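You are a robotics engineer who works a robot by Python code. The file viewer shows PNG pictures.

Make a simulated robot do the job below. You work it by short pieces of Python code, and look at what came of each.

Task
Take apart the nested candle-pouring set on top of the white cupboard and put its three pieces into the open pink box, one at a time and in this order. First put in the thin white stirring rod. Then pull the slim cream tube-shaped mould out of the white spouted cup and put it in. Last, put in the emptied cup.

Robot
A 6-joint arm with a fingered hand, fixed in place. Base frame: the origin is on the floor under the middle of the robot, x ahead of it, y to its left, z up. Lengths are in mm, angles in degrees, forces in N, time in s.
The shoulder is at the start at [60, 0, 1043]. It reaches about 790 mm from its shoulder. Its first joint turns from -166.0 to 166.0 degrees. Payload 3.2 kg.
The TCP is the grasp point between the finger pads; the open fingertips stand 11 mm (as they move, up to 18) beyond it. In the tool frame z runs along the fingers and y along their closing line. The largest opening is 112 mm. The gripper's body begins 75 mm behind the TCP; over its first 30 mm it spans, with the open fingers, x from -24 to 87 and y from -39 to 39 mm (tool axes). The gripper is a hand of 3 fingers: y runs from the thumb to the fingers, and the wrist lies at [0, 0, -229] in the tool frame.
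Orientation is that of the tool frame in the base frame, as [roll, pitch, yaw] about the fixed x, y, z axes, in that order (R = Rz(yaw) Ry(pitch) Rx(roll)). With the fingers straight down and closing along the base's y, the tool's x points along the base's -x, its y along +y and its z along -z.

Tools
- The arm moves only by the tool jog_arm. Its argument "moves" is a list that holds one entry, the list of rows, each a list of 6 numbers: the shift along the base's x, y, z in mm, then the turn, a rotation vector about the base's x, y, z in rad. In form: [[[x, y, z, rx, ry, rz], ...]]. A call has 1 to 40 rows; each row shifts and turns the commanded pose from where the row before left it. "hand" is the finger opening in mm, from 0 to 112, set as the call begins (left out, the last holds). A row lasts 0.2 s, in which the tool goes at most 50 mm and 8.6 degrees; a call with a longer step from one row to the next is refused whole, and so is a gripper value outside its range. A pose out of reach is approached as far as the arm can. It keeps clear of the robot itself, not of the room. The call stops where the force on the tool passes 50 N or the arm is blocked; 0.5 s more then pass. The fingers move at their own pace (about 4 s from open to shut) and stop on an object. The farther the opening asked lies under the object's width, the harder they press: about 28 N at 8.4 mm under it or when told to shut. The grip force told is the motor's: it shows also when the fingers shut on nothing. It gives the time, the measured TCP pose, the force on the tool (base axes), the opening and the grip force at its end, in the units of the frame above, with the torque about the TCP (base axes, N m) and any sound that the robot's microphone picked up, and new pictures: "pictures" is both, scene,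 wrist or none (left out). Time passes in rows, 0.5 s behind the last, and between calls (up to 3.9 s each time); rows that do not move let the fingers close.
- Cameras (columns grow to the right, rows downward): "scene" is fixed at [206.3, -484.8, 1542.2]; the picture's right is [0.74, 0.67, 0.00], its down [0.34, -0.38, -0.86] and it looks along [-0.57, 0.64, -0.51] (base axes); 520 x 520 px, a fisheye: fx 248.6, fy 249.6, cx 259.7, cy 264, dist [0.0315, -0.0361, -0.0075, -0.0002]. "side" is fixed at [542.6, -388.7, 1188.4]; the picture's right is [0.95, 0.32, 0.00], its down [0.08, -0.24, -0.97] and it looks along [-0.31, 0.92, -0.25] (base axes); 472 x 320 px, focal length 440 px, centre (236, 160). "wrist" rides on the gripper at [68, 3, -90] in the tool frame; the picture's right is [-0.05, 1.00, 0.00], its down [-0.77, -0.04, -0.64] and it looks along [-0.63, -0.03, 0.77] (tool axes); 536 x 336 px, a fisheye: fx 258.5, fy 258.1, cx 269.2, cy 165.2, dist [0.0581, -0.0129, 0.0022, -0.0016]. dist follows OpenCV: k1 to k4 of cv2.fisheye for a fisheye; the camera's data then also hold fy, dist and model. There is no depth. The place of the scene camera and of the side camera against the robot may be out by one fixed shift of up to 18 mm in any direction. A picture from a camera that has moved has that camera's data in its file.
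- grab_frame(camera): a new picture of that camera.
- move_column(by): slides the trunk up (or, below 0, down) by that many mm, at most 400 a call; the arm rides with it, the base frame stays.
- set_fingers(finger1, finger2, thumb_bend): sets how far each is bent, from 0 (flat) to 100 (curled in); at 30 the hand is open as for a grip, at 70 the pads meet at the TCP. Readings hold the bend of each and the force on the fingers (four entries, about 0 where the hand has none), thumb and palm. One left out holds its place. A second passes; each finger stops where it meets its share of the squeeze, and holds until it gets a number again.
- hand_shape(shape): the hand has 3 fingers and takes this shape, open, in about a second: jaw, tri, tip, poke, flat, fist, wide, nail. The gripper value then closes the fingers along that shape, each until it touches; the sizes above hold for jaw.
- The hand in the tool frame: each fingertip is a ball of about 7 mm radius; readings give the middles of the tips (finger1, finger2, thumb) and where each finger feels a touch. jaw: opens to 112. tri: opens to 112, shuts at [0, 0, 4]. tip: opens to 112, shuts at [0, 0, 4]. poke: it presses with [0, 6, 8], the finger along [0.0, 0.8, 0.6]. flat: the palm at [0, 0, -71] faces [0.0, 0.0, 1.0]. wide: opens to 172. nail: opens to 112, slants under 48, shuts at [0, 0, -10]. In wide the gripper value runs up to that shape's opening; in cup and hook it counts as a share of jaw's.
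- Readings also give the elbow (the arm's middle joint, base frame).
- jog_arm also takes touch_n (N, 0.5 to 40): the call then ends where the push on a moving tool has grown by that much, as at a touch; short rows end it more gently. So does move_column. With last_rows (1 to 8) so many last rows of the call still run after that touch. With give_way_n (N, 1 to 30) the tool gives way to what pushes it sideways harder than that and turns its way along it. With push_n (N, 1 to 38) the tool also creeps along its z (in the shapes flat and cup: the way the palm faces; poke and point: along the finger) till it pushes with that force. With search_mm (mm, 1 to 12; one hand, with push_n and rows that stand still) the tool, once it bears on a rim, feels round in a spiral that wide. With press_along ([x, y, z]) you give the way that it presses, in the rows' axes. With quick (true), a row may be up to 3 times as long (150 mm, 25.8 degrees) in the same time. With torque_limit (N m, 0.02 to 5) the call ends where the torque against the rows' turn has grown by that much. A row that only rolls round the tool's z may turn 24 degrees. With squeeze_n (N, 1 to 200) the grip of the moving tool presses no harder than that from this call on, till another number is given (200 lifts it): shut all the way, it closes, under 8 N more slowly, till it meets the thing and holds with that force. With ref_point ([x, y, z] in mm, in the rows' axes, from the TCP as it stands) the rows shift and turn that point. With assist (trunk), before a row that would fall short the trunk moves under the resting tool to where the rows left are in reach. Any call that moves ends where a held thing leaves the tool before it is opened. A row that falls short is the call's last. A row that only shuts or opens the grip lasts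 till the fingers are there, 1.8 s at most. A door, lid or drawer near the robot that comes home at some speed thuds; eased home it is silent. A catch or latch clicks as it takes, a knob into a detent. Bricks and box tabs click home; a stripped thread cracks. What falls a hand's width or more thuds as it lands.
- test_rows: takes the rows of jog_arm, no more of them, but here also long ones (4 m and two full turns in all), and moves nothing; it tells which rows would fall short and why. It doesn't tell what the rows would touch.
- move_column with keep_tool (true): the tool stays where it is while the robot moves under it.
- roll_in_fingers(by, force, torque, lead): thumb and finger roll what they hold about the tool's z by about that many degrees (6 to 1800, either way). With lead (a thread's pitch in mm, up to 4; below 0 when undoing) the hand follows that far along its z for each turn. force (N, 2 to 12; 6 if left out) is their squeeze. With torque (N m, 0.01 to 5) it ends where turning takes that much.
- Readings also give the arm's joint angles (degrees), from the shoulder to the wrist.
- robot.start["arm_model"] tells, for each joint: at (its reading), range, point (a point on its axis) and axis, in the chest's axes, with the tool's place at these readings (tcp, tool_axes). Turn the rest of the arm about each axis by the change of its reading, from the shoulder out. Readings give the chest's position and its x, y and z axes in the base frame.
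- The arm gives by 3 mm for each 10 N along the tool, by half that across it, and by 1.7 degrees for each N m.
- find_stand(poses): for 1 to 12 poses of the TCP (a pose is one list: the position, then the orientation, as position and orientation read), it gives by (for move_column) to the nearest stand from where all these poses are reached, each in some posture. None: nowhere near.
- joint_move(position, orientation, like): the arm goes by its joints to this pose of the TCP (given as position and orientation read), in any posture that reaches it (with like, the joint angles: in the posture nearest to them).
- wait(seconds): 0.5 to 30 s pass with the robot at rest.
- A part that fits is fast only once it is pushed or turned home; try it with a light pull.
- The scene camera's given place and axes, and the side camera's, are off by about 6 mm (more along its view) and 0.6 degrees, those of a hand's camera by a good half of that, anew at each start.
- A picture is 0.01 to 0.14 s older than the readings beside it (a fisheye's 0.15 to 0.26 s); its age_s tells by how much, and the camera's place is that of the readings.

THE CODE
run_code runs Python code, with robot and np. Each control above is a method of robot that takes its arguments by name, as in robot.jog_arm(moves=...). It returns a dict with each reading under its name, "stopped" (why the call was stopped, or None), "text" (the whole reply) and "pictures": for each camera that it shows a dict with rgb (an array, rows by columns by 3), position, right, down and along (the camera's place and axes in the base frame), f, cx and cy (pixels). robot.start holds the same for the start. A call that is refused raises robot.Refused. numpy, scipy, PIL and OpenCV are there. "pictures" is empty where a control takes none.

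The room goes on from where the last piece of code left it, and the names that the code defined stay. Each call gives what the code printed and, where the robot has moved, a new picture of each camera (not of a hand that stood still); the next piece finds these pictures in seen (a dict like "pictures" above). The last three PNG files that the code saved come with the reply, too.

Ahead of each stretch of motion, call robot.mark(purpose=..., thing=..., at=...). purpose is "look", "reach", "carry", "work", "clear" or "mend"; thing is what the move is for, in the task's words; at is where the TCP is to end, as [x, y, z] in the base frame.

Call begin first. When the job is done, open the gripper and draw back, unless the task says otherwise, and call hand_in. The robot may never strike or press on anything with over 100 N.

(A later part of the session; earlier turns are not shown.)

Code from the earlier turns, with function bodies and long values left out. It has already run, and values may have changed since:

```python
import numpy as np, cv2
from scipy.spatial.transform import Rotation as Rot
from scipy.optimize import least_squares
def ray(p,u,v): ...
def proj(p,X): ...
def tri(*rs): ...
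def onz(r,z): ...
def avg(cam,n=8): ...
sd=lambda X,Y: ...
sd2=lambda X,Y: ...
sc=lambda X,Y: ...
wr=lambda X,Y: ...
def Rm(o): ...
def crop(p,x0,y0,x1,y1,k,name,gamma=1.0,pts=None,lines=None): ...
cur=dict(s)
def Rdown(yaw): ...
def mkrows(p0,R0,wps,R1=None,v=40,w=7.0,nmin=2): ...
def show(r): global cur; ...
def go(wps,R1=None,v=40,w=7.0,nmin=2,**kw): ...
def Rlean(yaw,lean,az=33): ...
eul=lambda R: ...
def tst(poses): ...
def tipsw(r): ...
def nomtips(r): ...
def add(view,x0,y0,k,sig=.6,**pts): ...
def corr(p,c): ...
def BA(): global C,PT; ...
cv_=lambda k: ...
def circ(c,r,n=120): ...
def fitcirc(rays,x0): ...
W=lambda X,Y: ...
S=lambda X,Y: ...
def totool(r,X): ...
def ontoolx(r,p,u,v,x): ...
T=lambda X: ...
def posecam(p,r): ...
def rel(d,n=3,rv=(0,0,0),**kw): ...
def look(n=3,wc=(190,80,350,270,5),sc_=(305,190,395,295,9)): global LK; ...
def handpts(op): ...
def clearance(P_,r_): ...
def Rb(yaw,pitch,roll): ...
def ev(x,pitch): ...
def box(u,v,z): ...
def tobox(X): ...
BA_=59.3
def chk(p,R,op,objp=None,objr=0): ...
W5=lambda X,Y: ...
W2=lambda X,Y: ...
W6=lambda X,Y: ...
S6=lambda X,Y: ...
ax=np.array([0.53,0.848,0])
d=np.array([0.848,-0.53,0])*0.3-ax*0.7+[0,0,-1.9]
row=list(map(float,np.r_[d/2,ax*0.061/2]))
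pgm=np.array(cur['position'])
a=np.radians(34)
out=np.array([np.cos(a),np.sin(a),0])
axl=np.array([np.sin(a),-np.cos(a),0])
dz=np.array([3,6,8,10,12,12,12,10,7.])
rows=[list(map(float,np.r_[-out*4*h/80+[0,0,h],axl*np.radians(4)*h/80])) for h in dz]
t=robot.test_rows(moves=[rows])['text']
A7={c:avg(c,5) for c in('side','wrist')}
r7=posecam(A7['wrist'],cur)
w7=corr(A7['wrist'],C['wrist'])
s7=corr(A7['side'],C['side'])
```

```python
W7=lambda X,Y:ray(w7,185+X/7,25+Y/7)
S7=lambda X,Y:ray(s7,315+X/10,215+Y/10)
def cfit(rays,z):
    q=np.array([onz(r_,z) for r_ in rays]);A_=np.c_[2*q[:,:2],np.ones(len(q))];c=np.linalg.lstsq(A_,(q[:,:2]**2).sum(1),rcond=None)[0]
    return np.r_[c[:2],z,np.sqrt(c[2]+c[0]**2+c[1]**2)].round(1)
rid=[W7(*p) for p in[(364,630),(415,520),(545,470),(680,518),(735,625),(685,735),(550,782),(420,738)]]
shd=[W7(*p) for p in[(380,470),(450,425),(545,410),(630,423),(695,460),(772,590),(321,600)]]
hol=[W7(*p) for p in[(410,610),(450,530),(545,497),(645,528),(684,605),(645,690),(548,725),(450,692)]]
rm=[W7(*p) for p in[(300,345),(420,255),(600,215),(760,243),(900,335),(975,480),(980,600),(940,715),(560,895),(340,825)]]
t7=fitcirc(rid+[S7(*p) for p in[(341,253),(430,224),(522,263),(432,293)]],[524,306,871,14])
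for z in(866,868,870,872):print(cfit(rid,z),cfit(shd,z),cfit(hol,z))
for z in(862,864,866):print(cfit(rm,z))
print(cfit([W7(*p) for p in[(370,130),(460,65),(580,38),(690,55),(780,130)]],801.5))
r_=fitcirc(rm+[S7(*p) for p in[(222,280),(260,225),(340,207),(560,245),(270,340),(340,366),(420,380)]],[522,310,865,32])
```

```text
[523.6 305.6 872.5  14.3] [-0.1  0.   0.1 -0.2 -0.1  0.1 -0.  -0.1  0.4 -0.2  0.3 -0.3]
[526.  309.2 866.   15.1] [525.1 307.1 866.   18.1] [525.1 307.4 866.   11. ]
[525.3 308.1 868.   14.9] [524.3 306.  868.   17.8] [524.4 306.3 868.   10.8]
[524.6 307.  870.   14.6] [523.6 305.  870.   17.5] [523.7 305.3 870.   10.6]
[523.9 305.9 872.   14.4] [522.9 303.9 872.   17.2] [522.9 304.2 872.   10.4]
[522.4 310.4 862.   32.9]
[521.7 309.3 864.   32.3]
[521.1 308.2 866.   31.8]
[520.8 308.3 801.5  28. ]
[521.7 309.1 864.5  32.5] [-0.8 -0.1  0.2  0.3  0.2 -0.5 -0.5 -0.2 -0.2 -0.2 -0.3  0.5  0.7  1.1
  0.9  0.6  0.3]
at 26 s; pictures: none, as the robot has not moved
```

```python
Rg2=Rlean(31,4.5,33);mc=np.array([523.8,305.8]);ey=np.array([np.cos(np.radians(121)),np.sin(np.radians(121))])
tp=mc+12.8*ey-0.3*out[:2];print(tp)
p0=(np.array(cur['position'])+r7['position'])/2
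rows=mkrows(p0,Rm(cur['orientation']),[[*tp,886]],Rg2,v=10)
t=robot.test_rows(moves=[rows+[[0,0,-20,0,0,0]]])['text'];print(t)
if t.startswith('every'):
    robot.mark(purpose="mend",thing="slim cream tube-shaped mould",at=[*tp,868])
    r=show(robot.jog_arm(moves=[rows],hand=8))
    look(4,(195,70,355,210,6),(320,205,400,295,10));r8=posecam(avg('wrist',1),cur);print(r8['position'])
```

```text
[516.95880137 316.60398358]
every row is in reach
fingertips at the last pose, as now bent (base frame): [[504.0, 319.0, 861.0], [521.0, 330.0, 863.0], [522.0, 308.0, 863.0]]
None
t: 27.2
position: [517.2, 316.0, 885.8]
orientation: [179.7, 4.7, -148.9]
wrist_force: [-0.1, 0.1, 0.0]
ft_torque: [-0.01, 0.0, 0.01]
gripper_width: 8.9
grasp_force: 0.0
shape: jaw
bend: [67.0, 67.0, 67.0]
finger forces: [0.0, 0.1, 0.1, 0.1, 0.0, 0.0]
fingertips: [[10.7, 11.0, 4.5], [-9.8, 11.2, 3.7], [0.0, -11.9, 3.3]]
joint angles: [-34.7, 61.6, 0.0, 44.6, -23.5, 81.8, -109.9]
elbow: [286.6, 159.3, 1155.7]
joints allow a turn about the tool's z of: [280.0, -60.0]
trunk travel left (down, up): [-526.0, 64.0]
chest position: [-1.1, 0.6, 1044.2]
chest axes: [[1.0, 0.0, 0.0], [0.0, 1.0, -0.0002], [0.0, 0.0002, 1.0]]
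[517.52772793 315.24061085 886.22677869]
at 27 s; pictures: scene, wrist, side, a.png, b.png
```

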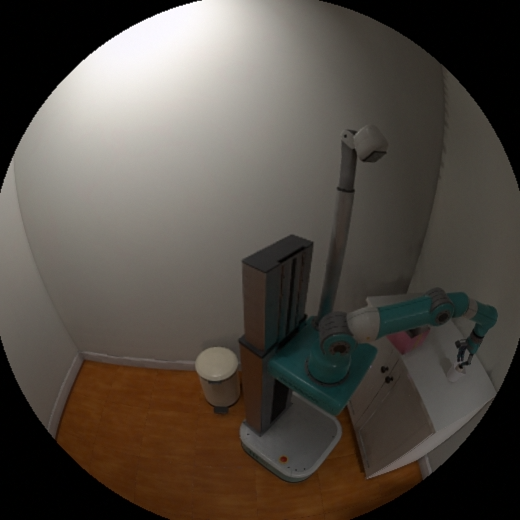

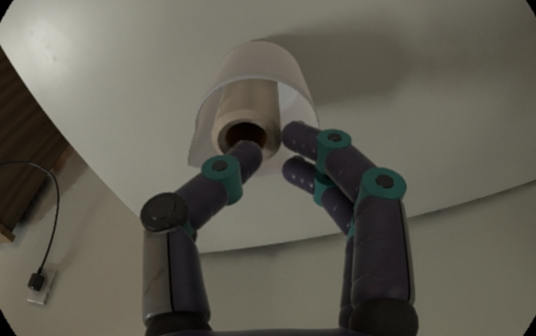

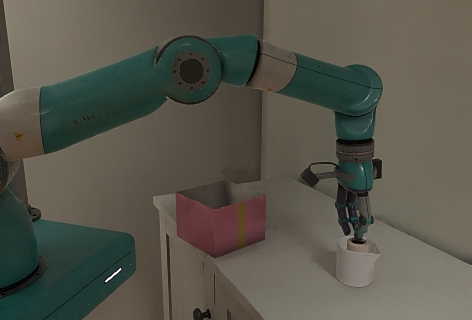

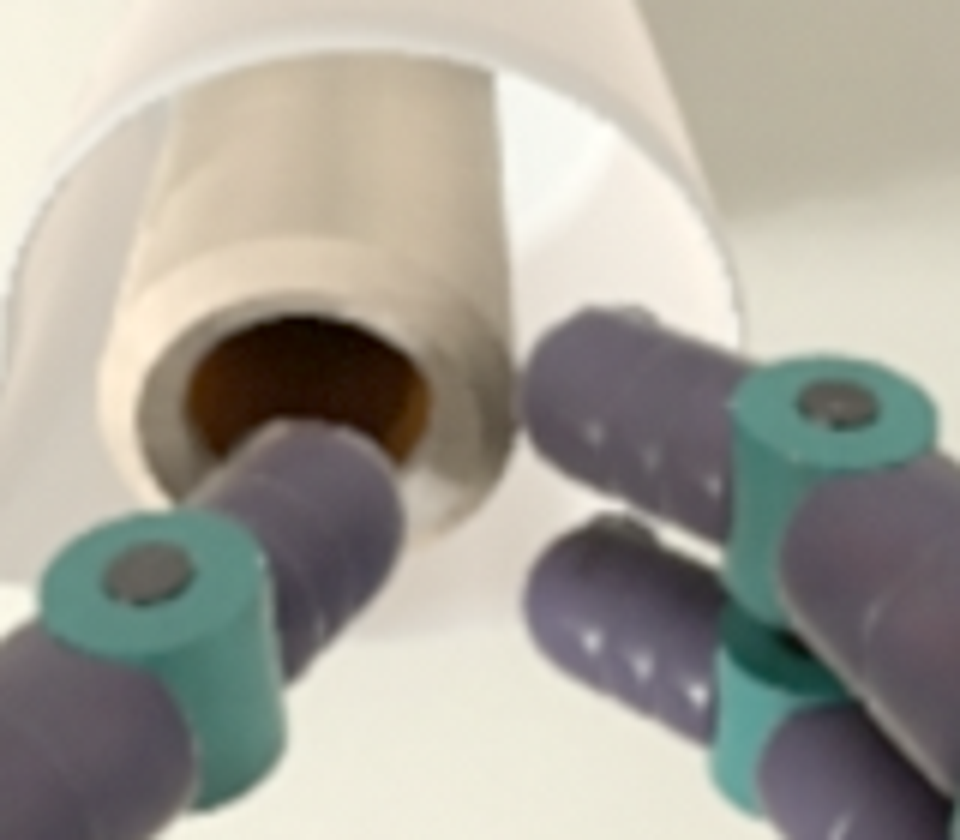

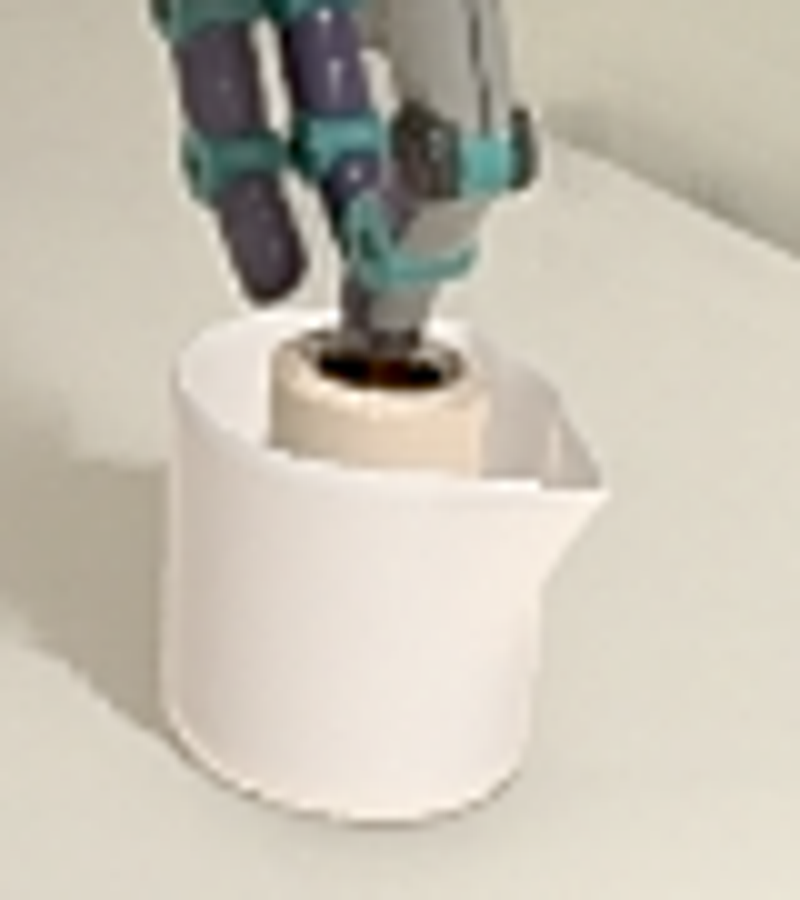

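```python
W8=lambda X,Y:ray(LK['wrist'],195+X/6,70+Y/6)
hol=[W8(*p) for p in[(184,400),(215,342),(305,314),(395,340),(432,400),(410,458),(215,462)]]
shd=[W8(*p) for p in[(150,285),(220,250),(310,238),(400,252),(470,300),(517,390),(98,390)]]
h8=cfit(hol,869.3);s8=cfit(shd,868.9);print(h8,s8)
T8=tipsw(r8);ex=np.array([np.cos(np.radians(31)),np.sin(np.radians(31))])
for c in(h8,s8):print([(round(float((t[:2]-c[:2])@ex),1),round(float((t[:2]-c[:2])@ey),1),round(t[2],1)) for t in T8])
print([(round(float((t[:2]-mc)@ex),1),round(float((t[:2]-mc)@ey),1),round(t[2],1)) for t in tipsw(cur)])
crop(LK['side'],325,220,390,270,16,'b.png',pts=tipsw(cur),lines=[circ([*mc,872.5],14.3),[tipsw(cur)[2],tipsw(cur)[2]-[0,0,13]]])
```

```text
[524.8 304.3 869.3  10.2] [525.6 304.7 868.9  17.8]
[(-10.9, 24.1, np.float64(880.9)), (9.5, 24.4, np.float64(883.4)), (-0.3, 1.2, np.float64(882.9))]
[(-11.8, 24.2, np.float64(880.9)), (8.6, 24.4, np.float64(883.4)), (-1.2, 1.3, np.float64(882.9))]
[(-10.7, 23.1, np.float64(880.5)), (9.6, 23.4, np.float64(883.0)), (-0.1, 0.3, np.float64(882.4))]
at 27 s; pictures: b.png
```

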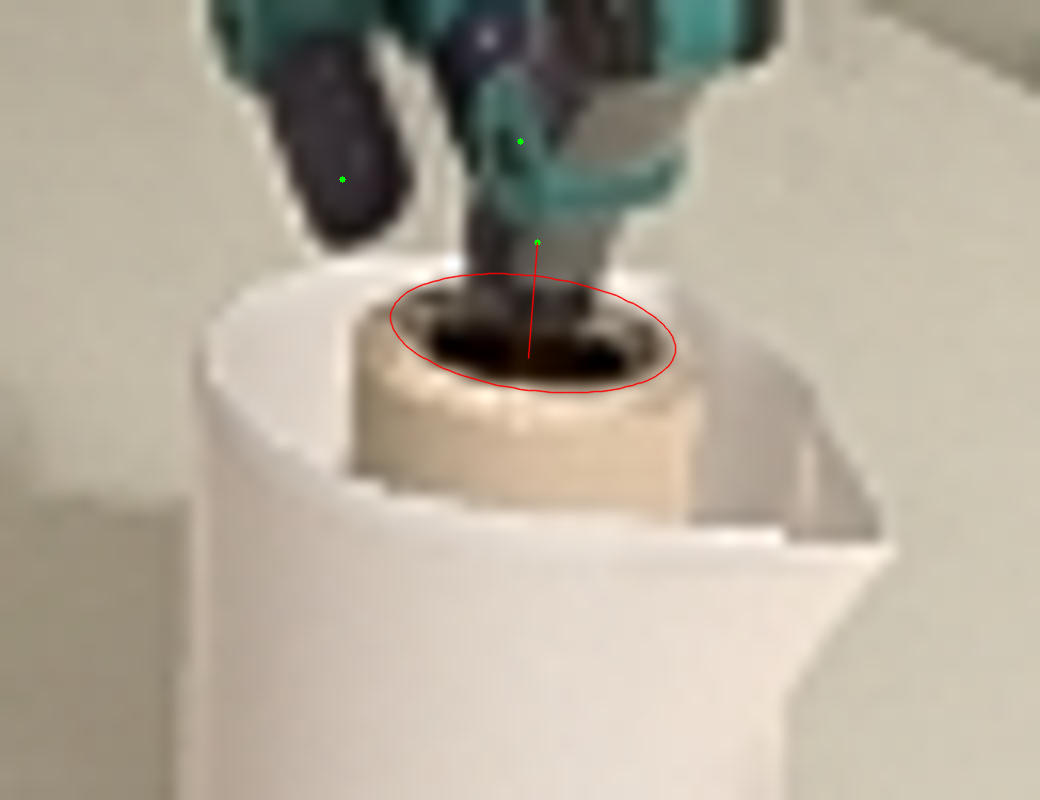

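```python
rows=[[0.2,0.1,-4,0,0,0],[0.2,0,-4,0,0,0],[0,0,-3,0,0,0],[0,0,-2.5,0,0,0],[0,0,-2,0,0,0],[0,0,-1.5,0,0,0],[0,0,-1.5,0,0,0]]
r=show(robot.jog_arm(moves=[rows],touch_n=4))
look(3,(195,70,355,210,6),(320,205,400,295,10));print(posecam(avg('wrist',1),cur)['position'])
```

```text
None
t: 29.1
position: [516.8, 315.3, 868.3]
orientation: [179.7, 4.7, -148.8]
wrist_force: [0.2, -0.2, 1.5]
ft_torque: [0.05, 0.03, 0.03]
gripper_width: 9.0
grasp_force: 0.0
shape: jaw
bend: [68.0, 67.0, 67.0]
finger forces: [1.1, 0.2, 0.1, 0.0, 0.2, 0.1]
fingertips: [[10.1, 9.4, 4.3], [-9.8, 11.2, 3.7], [0.0, -11.9, 3.3]]
touch: [[12.5, 20.2, 2.5], -, -]
joint angles: [-34.6, 62.8, 0.0, 46.1, -22.2, 78.5, -108.8]
elbow: [288.2, 157.4, 1144.5]
joints allow a turn about the tool's z of: [280.0, -60.0]
trunk travel left (down, up): [-526.0, 64.0]
chest position: [-1.1, 0.5, 1044.2]
chest axes: [[1.0, 0.0, 0.0], [0.0, 1.0, -0.0001], [0.0, 0.0001, 1.0]]
[517.48855257 316.94229616 868.12678089]
at 29 s; pictures: scene, wrist, side, a.png, b.png
```

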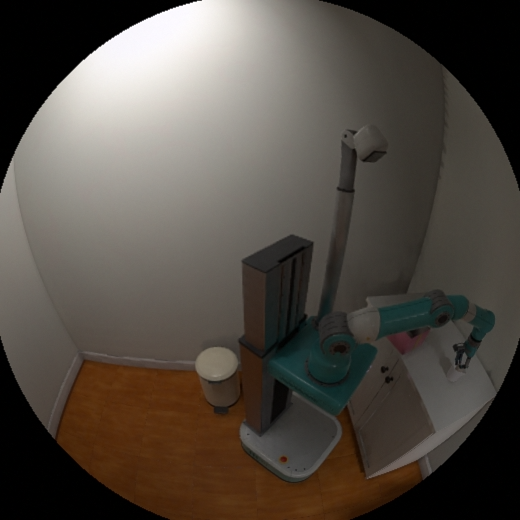

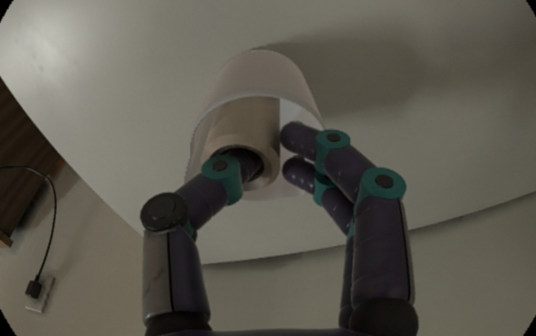

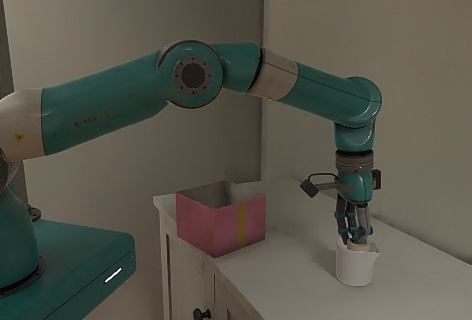

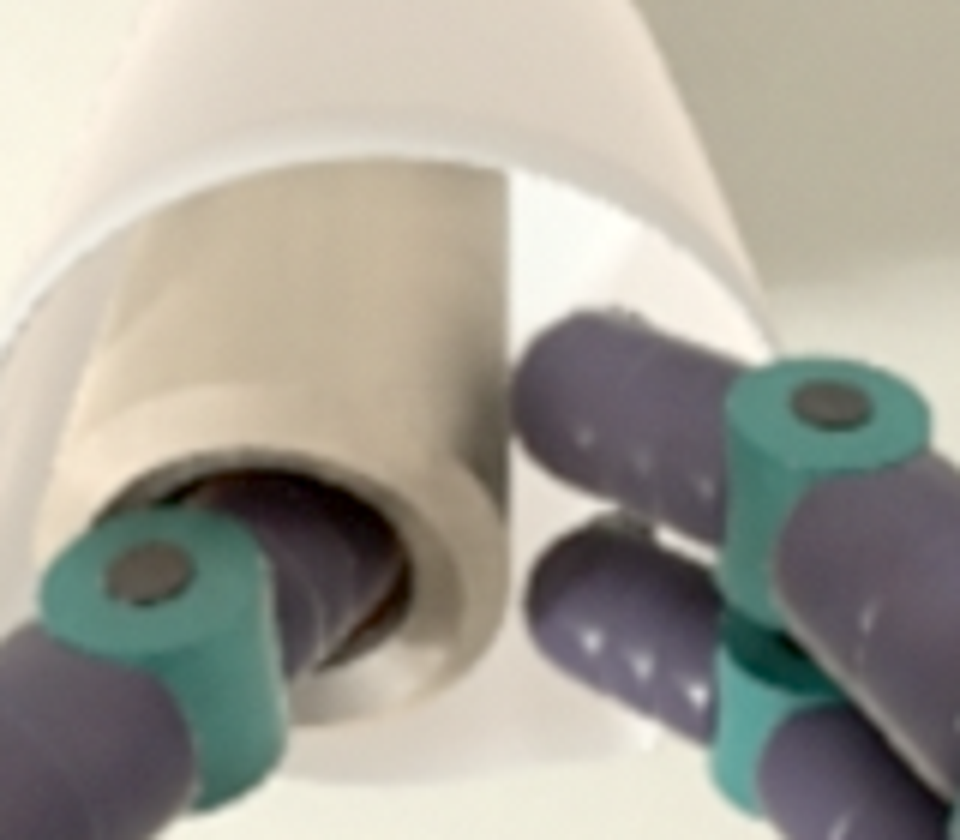

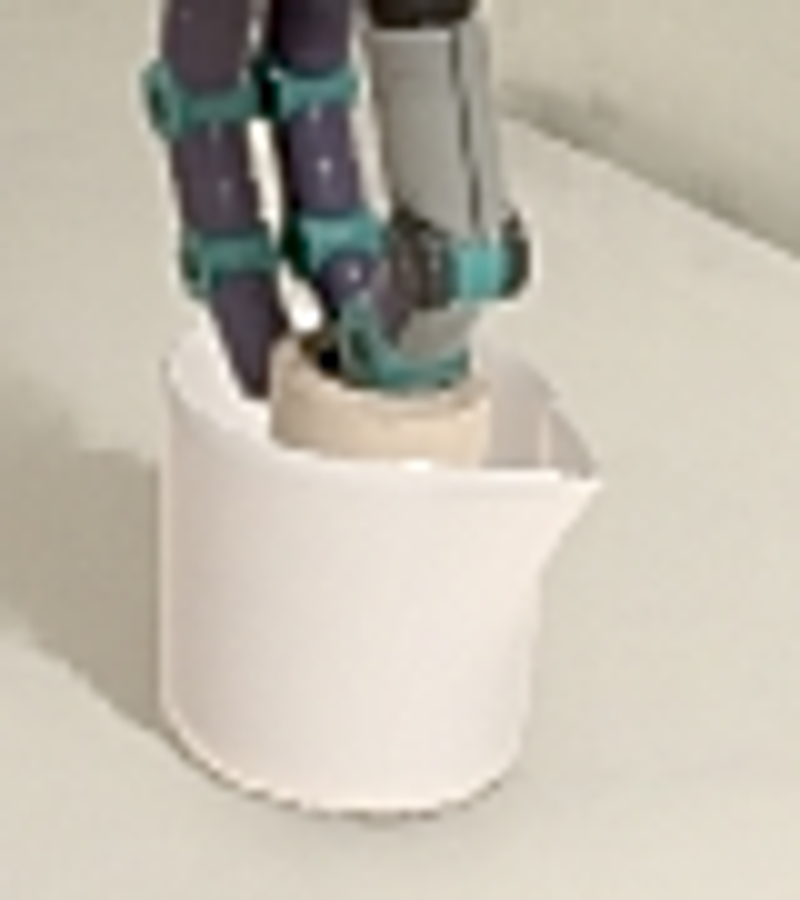

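```python
r=rel([0,0,0],3,hand=0,squeeze_n=7)
look(3,(195,70,355,210,6),(320,205,400,295,10))
```

```text
None
t: 30.9
position: [518.2, 315.3, 868.0]
orientation: [179.7, 4.7, -148.8]
wrist_force: [-0.1, -0.8, 0.3]
mean force: [-0.21, 0.37, 0.46]
ft_torque: [-0.01, 0.02, 0.01]
gripper_width: 1.8
grasp_force: 6.3
shape: jaw
bend: [70.0, 70.0, 69.0]
finger forces: [2.9, 2.2, 0.0, 0.1, 5.0, 0.0]
fingertips: [[10.6, 6.0, 4.1], [-9.8, 6.7, 4.2], [-0.4, -7.4, 3.3]]
touch: [[6.9, 2.1, 5.1], [-8.0, 1.5, 3.4], [0.1, -3.0, 3.1]]
joint angles: [-34.7, 62.8, 0.0, 46.1, -22.2, 78.3, -108.7]
elbow: [288.2, 157.4, 1144.5]
joints allow a turn about the tool's z of: [280.0, -60.0]
trunk travel left (down, up): [-526.0, 64.0]
chest position: [-1.1, 0.6, 1044.2]
chest axes: [[1.0, 0.0, 0.0], [0.0, 1.0, -0.0002], [0.0, 0.0002, 1.0]]
at 31 s; pictures: scene, wrist, side, a.png, b.png
```

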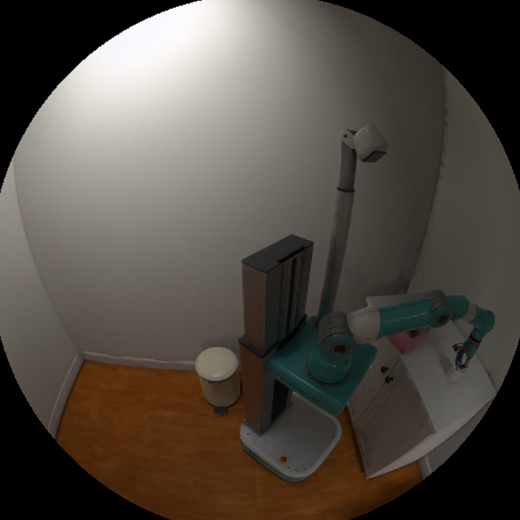

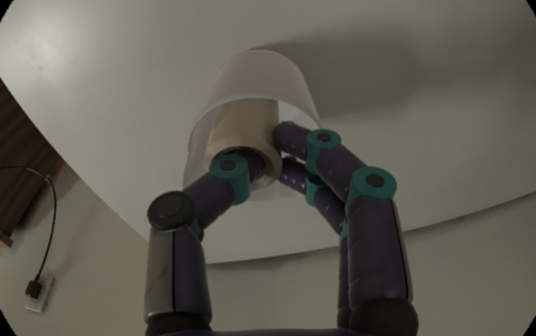

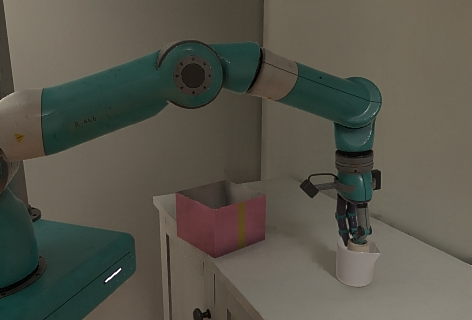

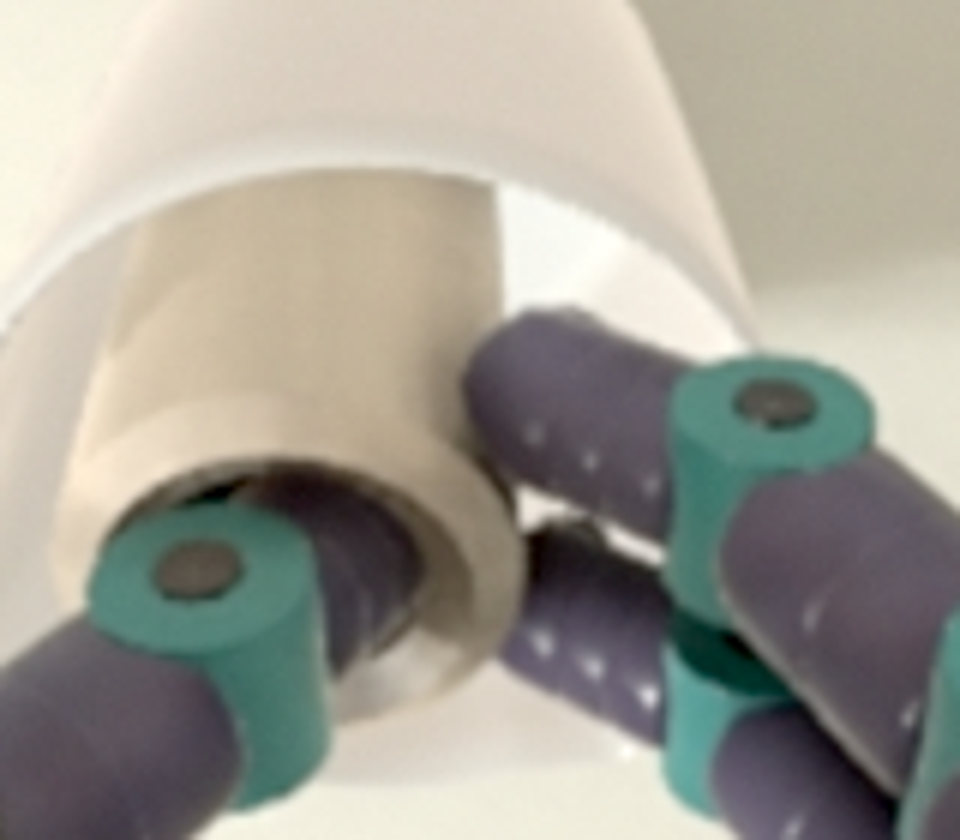

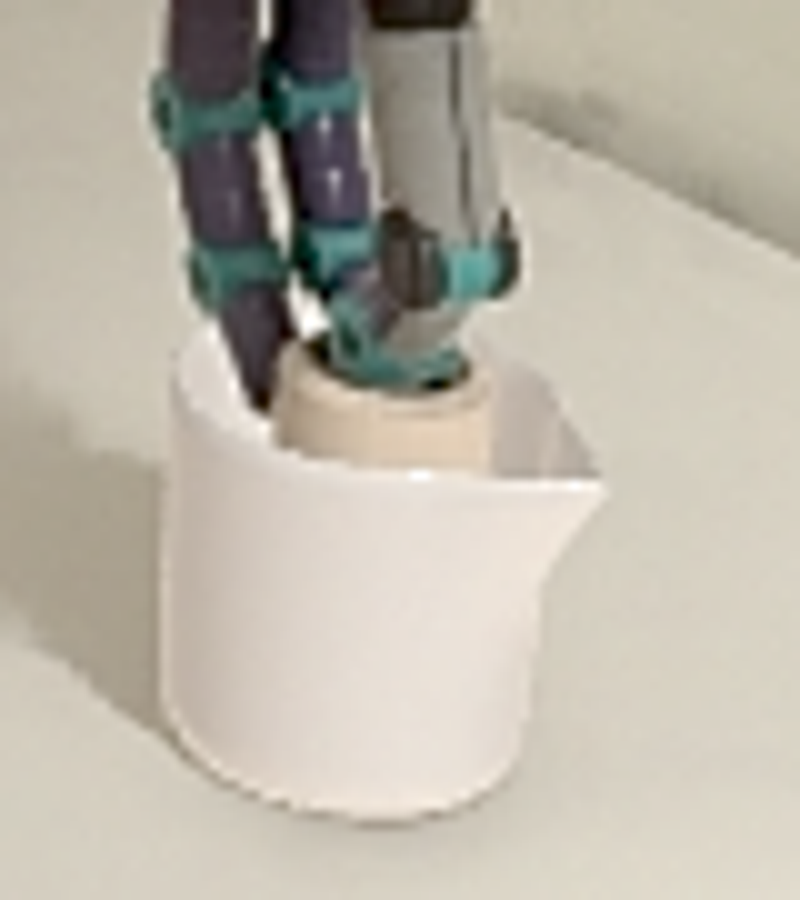

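```python
Rgm=Rm(cur['orientation']);pgm=np.array([517.5,315.8,868.1])
dz=np.array([3,6,8,10,12,13,13,10,7.]);e3=np.r_[ey,0]
rows=[list(map(float,np.r_[(-out*2.5+e3*2)*h/82+[0,0,h],axl*np.radians(2.5)*h/82])) for h in dz]
t=robot.test_rows(moves=[rows])['text'];print(t)
if t.startswith('every'):
    robot.mark(purpose="work",thing="slim cream tube-shaped mould",at=list(pgm-out*2.5+e3*2+[0,0,82]))
    r=show(robot.jog_arm(moves=[rows]))
    look(4,(185,30,345,210,5),(310,150,410,295,7))
```

```text
every row is in reach
fingertips at the last pose, as now bent (base frame): [[503.0, 317.0, 944.0], [519.0, 328.0, 947.0], [519.0, 310.0, 946.0]]
None
t: 33.1
position: [514.4, 317.4, 949.7]
orientation: [180.0, 7.1, -148.7]
wrist_force: [0.8, -0.8, 0.0]
ft_torque: [0.01, 0.02, -0.01]
gripper_width: 1.9
grasp_force: 6.7
shape: jaw
bend: [70.0, 70.0, 69.0]
finger forces: [3.1, 2.6, 0.0, 0.0, 5.7, 0.0]
fingertips: [[10.1, 6.2, 5.4], [-9.8, 6.7, 4.2], [-0.4, -7.4, 3.3]]
touch: [[7.4, 2.1, 4.6], [-7.8, 2.7, 3.8], [-0.4, -3.1, 3.2]]
joint angles: [-35.0, 54.9, 0.0, 44.2, -26.1, 87.7, -111.8]
elbow: [273.8, 151.9, 1187.9]
joints allow a turn about the tool's z of: [280.0, -60.0]
trunk travel left (down, up): [-526.0, 64.0]
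chest position: [-0.9, 0.7, 1044.2]
chest axes: [[1.0, 0.0, -0.0002], [0.0, 1.0, -0.0003], [0.0002, 0.0003, 1.0]]
at 33 s; pictures: scene, wrist, side, a.png, b.png
```

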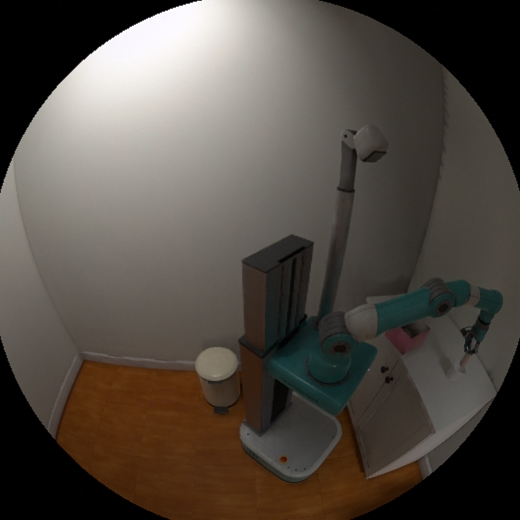

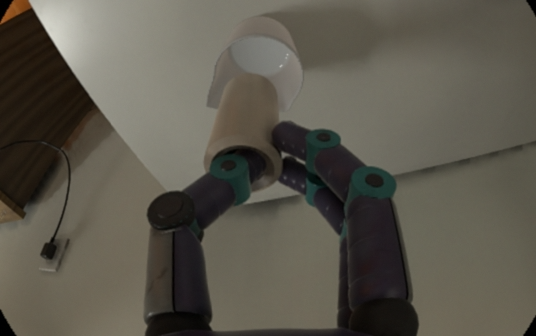

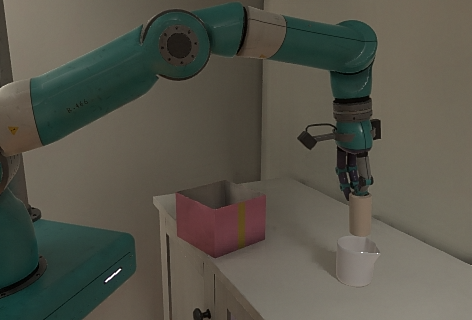

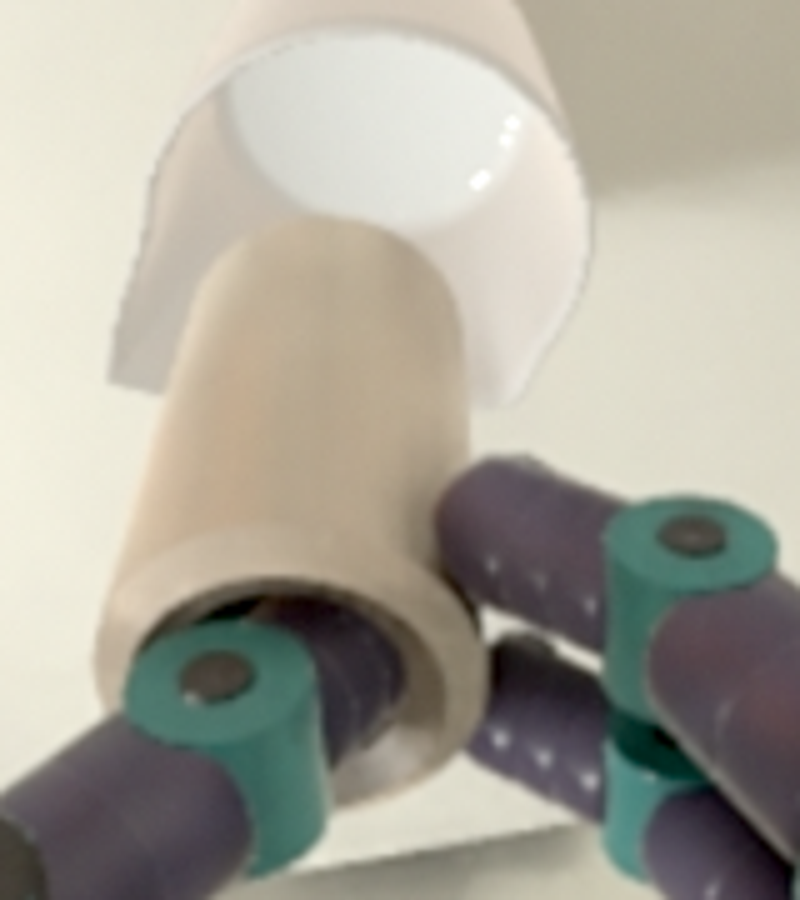

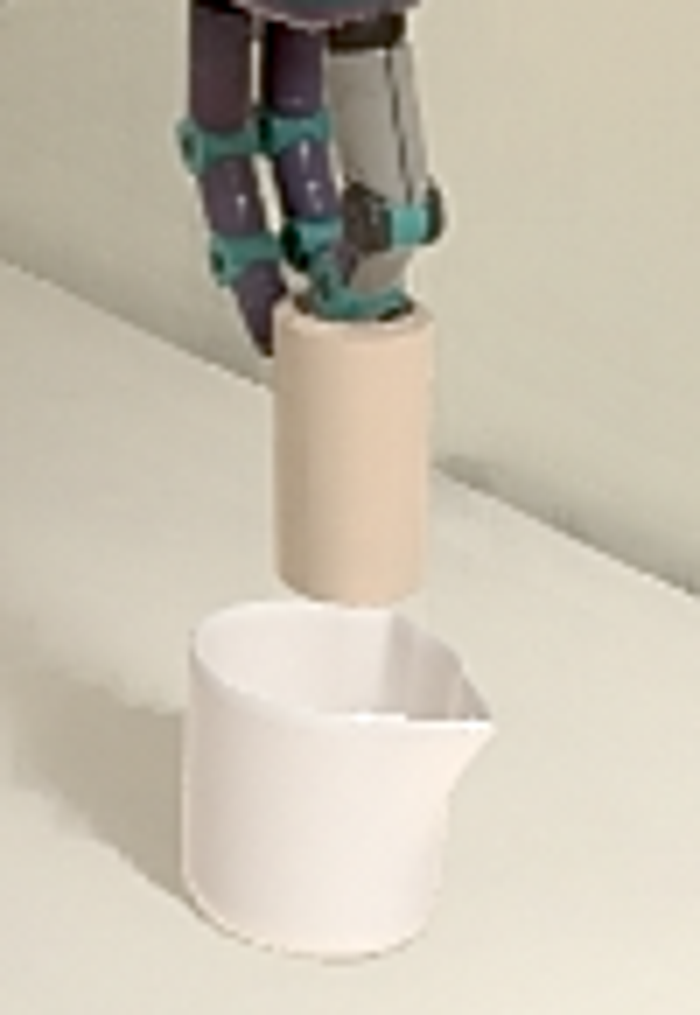

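```python
r9=posecam(avg('wrist',1),cur)
W9=lambda X,Y:ray(LK['wrist'],185+X/5,30+Y/5)
S9=lambda X,Y:ray(LK['side'],310+X/7,150+Y/7)
sw=[W9(*p) for p in[(190,305),(160,410),(125,540),(100,630),(464,340),(470,440)]]
ss=[S9(*p) for p in[(275,370),(274,460),(274,555),(434,340),(431,440),(425,570)]]
def f(x):
    c=np.array([x[0],x[1],950]);a=np.array([x[2],x[3],1]);a/=np.linalg.norm(a);o_=[]
    for i,(o,d) in enumerate(sw+ss):
        n=np.cross(d,a);n/=np.linalg.norm(n);cc=c+(np.array([x[5],0,0]) if i>=len(sw) else 0);o_.append(abs((cc-o)@n)-x[4])
    return o_+[x[5]/2,(x[4]-17.5)/.5]
so=least_squares(f,[521,306,0,0,17.5,0]);print(so.x.round(3),np.round(so.fun,1))
x=so.x;axm=np.array([x[2],x[3],1]);axm/=np.linalg.norm(axm);cm=np.array([x[0],x[1],950])
print('tilt',np.degrees(axm[:2]@ex),np.degrees(axm[:2]@ey))
def circ3(c,a,r_):
    u=np.cross(a,[1,0,0]);u/=np.linalg.norm(u);v=np.cross(a,u);t=np.linspace(0,2*np.pi,80)
    return c+r_*(np.outer(np.cos(t),u)+np.outer(np.sin(t),v))
L=[circ3(cm+axm*h,axm,r_) for h,r_ in((0.5,17.5),(4,14.3),(-63,17.5))]
crop(LK['wrist'],185,30,345,210,5,'a.png',lines=L);crop(LK['side'],330,175,395,250,13,'b.png',lines=L)
axm_t=axm@Rm(r9['orientation']);print(axm_t,totool(r9,cm),totool(r9,cm-63*axm),r9['position'])
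```

```text
[ 5.22031e+02  3.04596e+02 -4.80000e-02 -1.80000e-02  1.74770e+01
  1.45000e-01] [ 0.1  0.  -0.1  0.   0.2 -0.1  0.2  0.  -0.4  0.1  0.1 -0.3  0.1 -0. ]
tilt -2.8914436448659893 0.5549885455720153
[-0.07479274  0.01005858 -0.99714837] [ -0.74889113 -13.30166696  -0.29773058] [  3.96305153 -13.93535741  62.5226167 ] [514.54130708 315.6117865  949.61390017]
at 33 s; pictures: a.png, b.png
```

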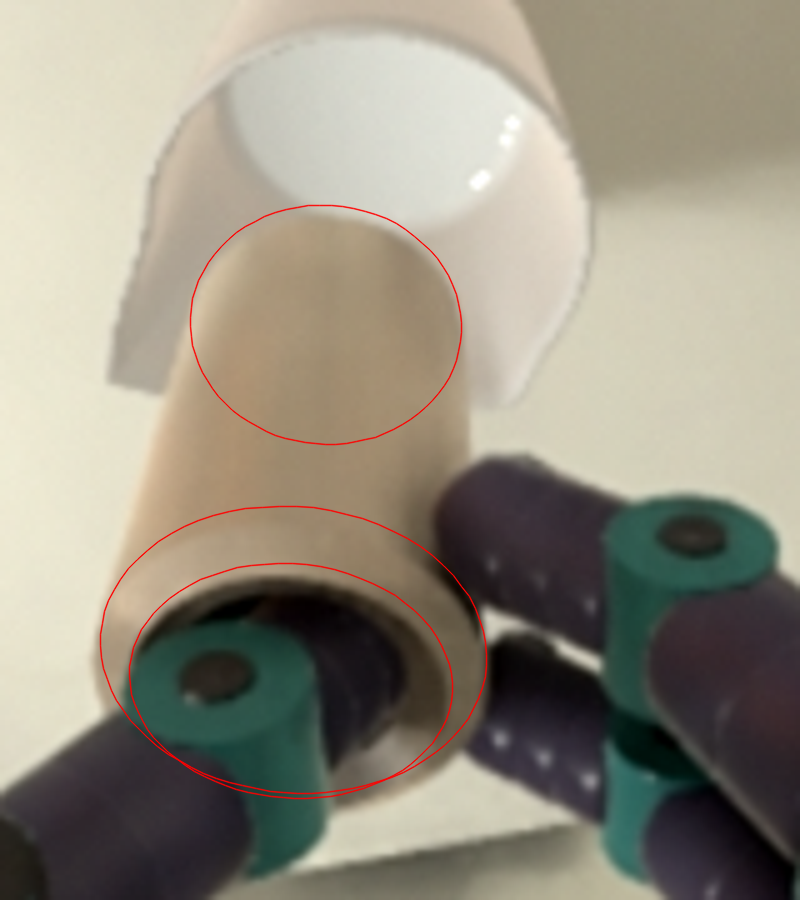

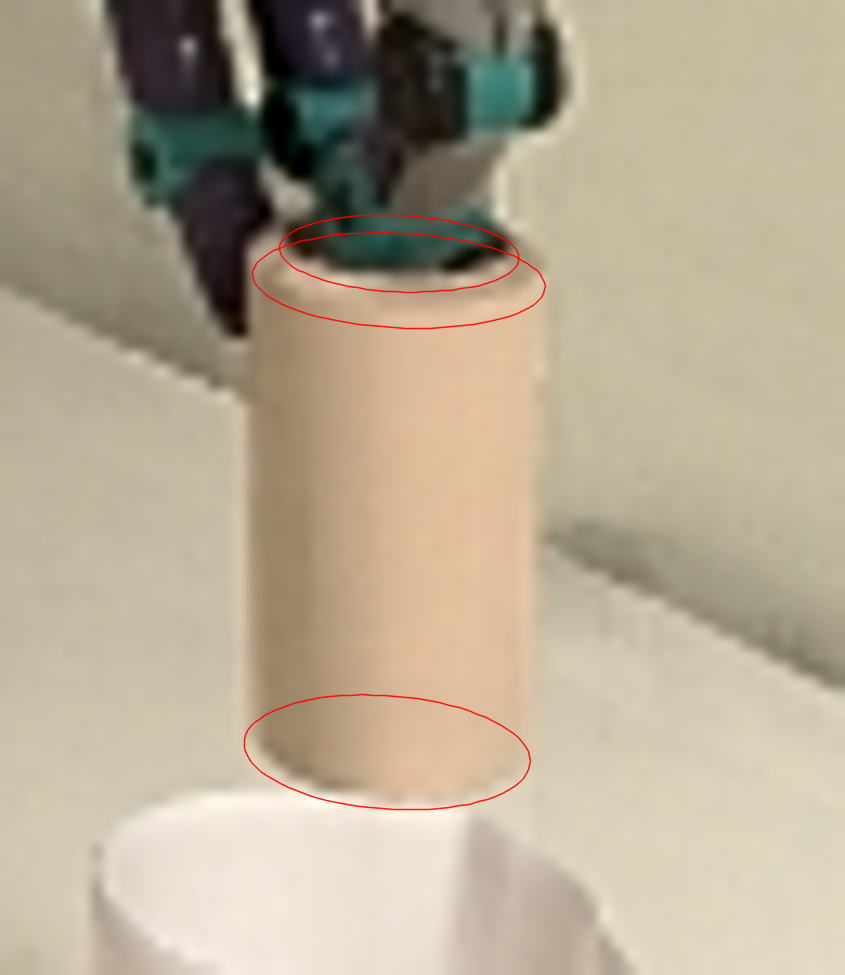

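```python
mt=np.array([-1.7,-13.4,0]);mp=np.array([mt-axm_t*h for h in np.linspace(-4,63,10)])
def upright(yaw,a_t):
    R=Rdown(yaw);a=R@a_t;v=np.cross(a,[0,0,1.]);return Rot.from_rotvec(v/np.linalg.norm(v)*np.arcsin(np.linalg.norm(v))).as_matrix()@R
for yb in(-28,-15,-8,0):
    R=upright(BA_+yb,axm_t);p=box(-31,-30,866.5)-R@mt;print(yb,end=' ');chk(p,R,9,mp,17.5)
Rpm=upright(BA_-8,axm_t);ppm=box(-31,-30,866.5)-Rpm@mt
ok=chk(ppm,Rpm,9,mp,17.5)
rows=mkrows(cur['position'],Rm(cur['orientation']),[[470,318,988],[330,340,992],[*ppm[:2],995],[*ppm[:2],960],[*ppm[:2],885]],Rpm,v=30)
# check the mould's foot along the path
p=np.array(cur['position']);R=Rm(cur['orientation']);worst=99
for rw in rows:
    for k in range(4):
        p=p+np.array(rw[:3])/4;R=Rot.from_rotvec(np.array(rw[3:])/4).as_matrix()@R
        q=tobox(circ3(p+R@mp[-1],R@axm_t,17.5))
        if np.abs(q[:,:2]).max()<130: worst=min(worst,clearance(q,0).min())
t=robot.test_rows(moves=[rows])['text'];print(t,worst,len(rows))
if t.startswith('every') and ok>4 and worst>8:
    robot.mark(purpose="carry",thing="slim cream tube-shaped mould",at=list(ppm))
    r=show(robot.jog_arm(moves=[rows]))
    look(3,(0,0,536,336,2),(150,100,300,270,6));print(tobox(cur['position']),tobox(ppm))
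```

```text
-28 [-26.2 -17.4 866.5] hand 4.7 [  5. -35. -38.] floor 50.6 obj 14.5 -17.5
-15 [-29.2 -16.6 866.5] hand 3.6 [ -5. -35. -38.] floor 50.6 obj 14.5 -17.5
-8 [-30.8 -16.5 866.5] hand 3.2 [ -5. -35. -38.] floor 50.6 obj 14.5 -17.5
0 [-32.7 -16.6 866.5] hand 2.6 [  5. -35. -38.] floor 50.6 obj 14.5 -17.5
[-30.8 -16.5 866.5] hand 3.2 [ -5. -35. -38.] floor 50.6 obj 14.5 -17.5
every row is in reach
fingertips at the last pose, as now bent (base frame): [[234.0, 348.0, 879.0], [246.0, 364.0, 881.0], [251.0, 346.0, 881.0]] 14.113368703214332 17
at 33 s; pictures: scene, wrist, side
```

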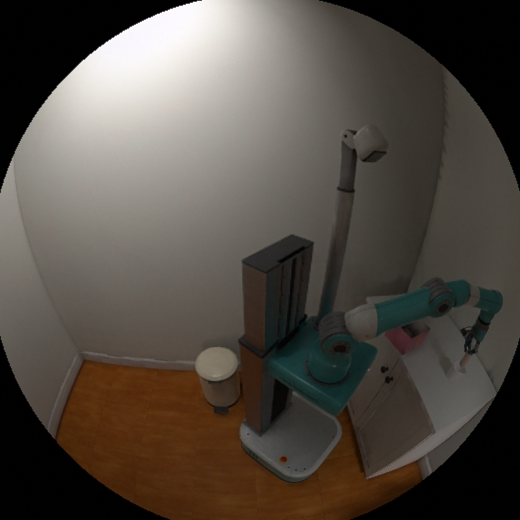

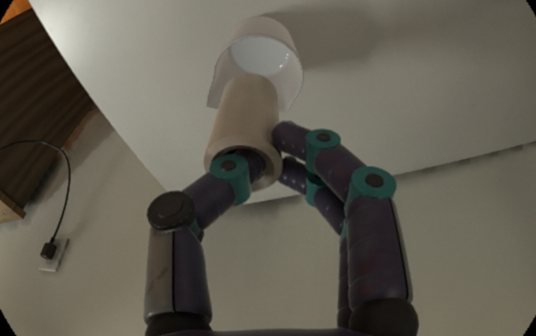

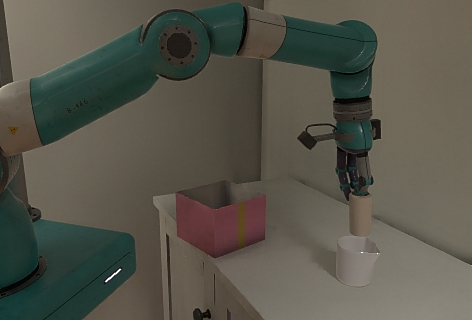

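```python
Rpm=upright(BA_-15,axm_t);ppm=box(-32,-25,866.5)-Rpm@mt
ok=chk(ppm,Rpm,9,mp,17.5)
rows=mkrows(cur['position'],Rm(cur['orientation']),[[470,318,988],[330,340,992],[*ppm[:2],995],[*ppm[:2],960],[*ppm[:2],882]],Rpm,v=30)
t=robot.test_rows(moves=[rows])['text'];print(t)
if t.startswith('every') and ok>4:
    robot.mark(purpose="carry",thing="slim cream tube-shaped mould",at=list(ppm))
    r=show(robot.jog_arm(moves=[rows]))
    look(3,(0,0,536,336,2),(150,100,300,270,6));print(tobox(cur['position']),tobox(ppm))
```

```text
[-30.2 -11.6 866.5] hand 7.3 [  5. -35. -38.] floor 50.6 obj 13.5 -17.5
every row is in reach
fingertips at the last pose, as now bent (base frame): [[230.0, 352.0, 876.0], [244.0, 366.0, 878.0], [247.0, 349.0, 878.0]]
None
t: 37.0
position: [241.0, 354.7, 881.5]
orientation: [179.4, 4.2, -135.8]
wrist_force: [0.2, 0.5, 0.0]
ft_torque: [-0.01, -0.01, 0.01]
gripper_width: 1.9
grasp_force: 6.4
shape: jaw
bend: [70.0, 70.0, 69.0]
finger forces: [3.4, 2.6, 0.0, 0.0, 6.1, 0.0]
fingertips: [[10.1, 6.2, 5.4], [-9.8, 6.7, 4.2], [-0.4, -7.4, 3.3]]
touch: [[6.4, 2.2, 4.4], [-7.2, 2.1, 3.9], [-0.5, -3.6, 2.6]]
joint angles: [-63.4, 30.7, 0.0, 106.9, -12.8, 44.4, -81.4]
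elbow: [139.5, 164.1, 1279.6]
joints allow a turn about the tool's z of: [250.0, -90.0]
trunk travel left (down, up): [-526.0, 64.0]
chest position: [-1.1, 0.5, 1044.2]
chest axes: [[1.0, 0.0, 0.0], [0.0, 1.0, -0.0001], [0.0, 0.0001, 1.0]]
[[-30.99233298 -11.65655595 881.5       ]] [[-30.17418492 -11.61656468 866.50763729]]
at 37 s; pictures: scene, wrist, side, a.png, b.png
```

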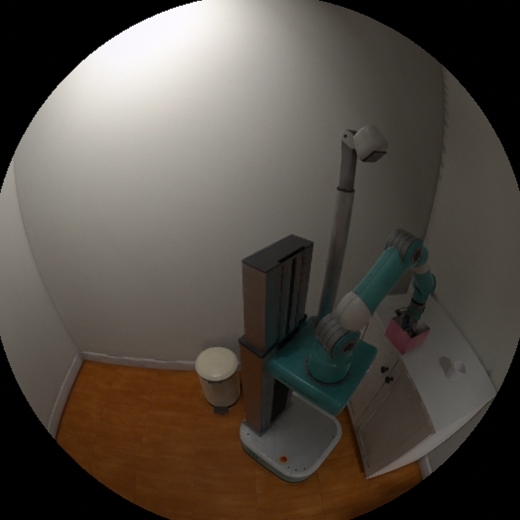

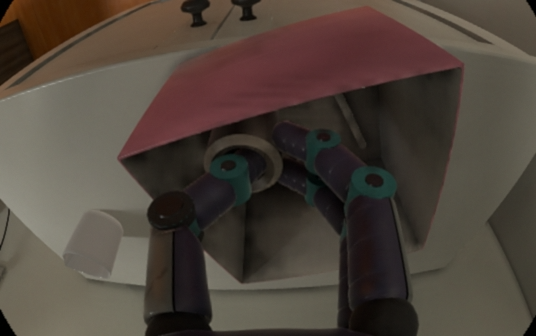

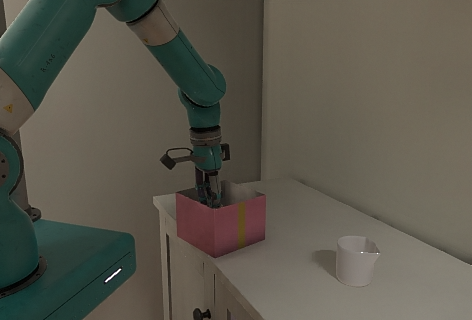

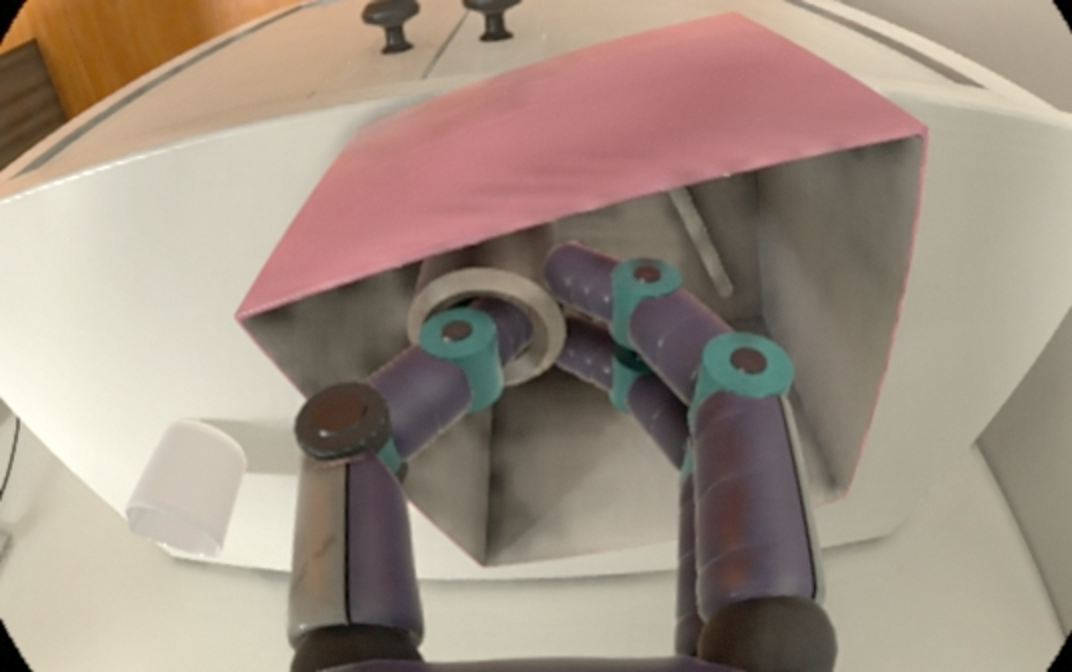

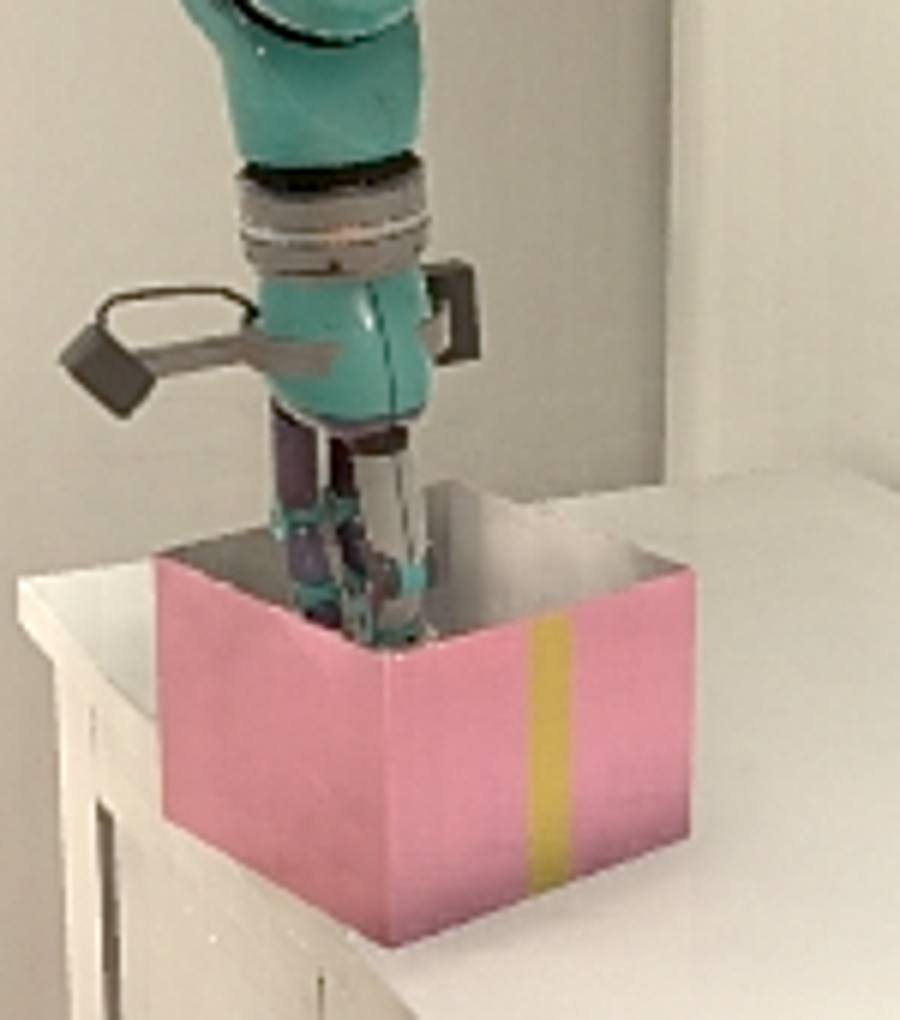

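```python
rows=[[0,0,-h,0,0,0] for h in(4,4,2.5,1.5,1.2,1.2,1.2,1.2,1.2,1.2)]
r=show(robot.jog_arm(moves=[rows],touch_n=2))
look(3,(185,70,355,220,6),(150,100,300,270,6))
```

```text
stopped in row 9: the force on the tool changed by as much as was asked; the commanded pose now lies on the row's line, as far along as the tool got
t: 39.2
position: [240.6, 354.4, 866.8]
orientation: [179.3, 4.3, -135.8]
wrist_force: [0.6, -0.5, -0.6]
ft_torque: [0.01, 0.0, 0.01]
gripper_width: 2.6
grasp_force: 6.8
shape: jaw
bend: [71.0, 70.0, 69.0]
finger forces: [4.0, 2.9, 0.0, 0.0, 6.4, 0.0]
fingertips: [[9.2, 5.6, 3.8], [-9.8, 6.7, 4.2], [-0.4, -7.4, 3.3]]
touch: [[7.7, 2.7, 3.8], [-8.9, 2.0, 4.5], [0.4, -3.1, 3.2]]
joint angles: [-63.4, 32.6, 0.0, 107.6, -12.0, 41.3, -80.3]
elbow: [146.0, 169.2, 1275.1]
joints allow a turn about the tool's z of: [250.0, -90.0]
trunk travel left (down, up): [-526.0, 64.0]
chest position: [-1.2, 0.5, 1044.2]
chest axes: [[1.0, 0.0, 0.0001], [0.0, 1.0, -0.0001], [-0.0001, 0.0001, 1.0]]
stopped in row 9: the force on the tool changed by as much as was asked; the commanded pose now lies on the row's line, as far along as the tool got
at 39 s; pictures: scene, wrist, side, a.png, b.png
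```

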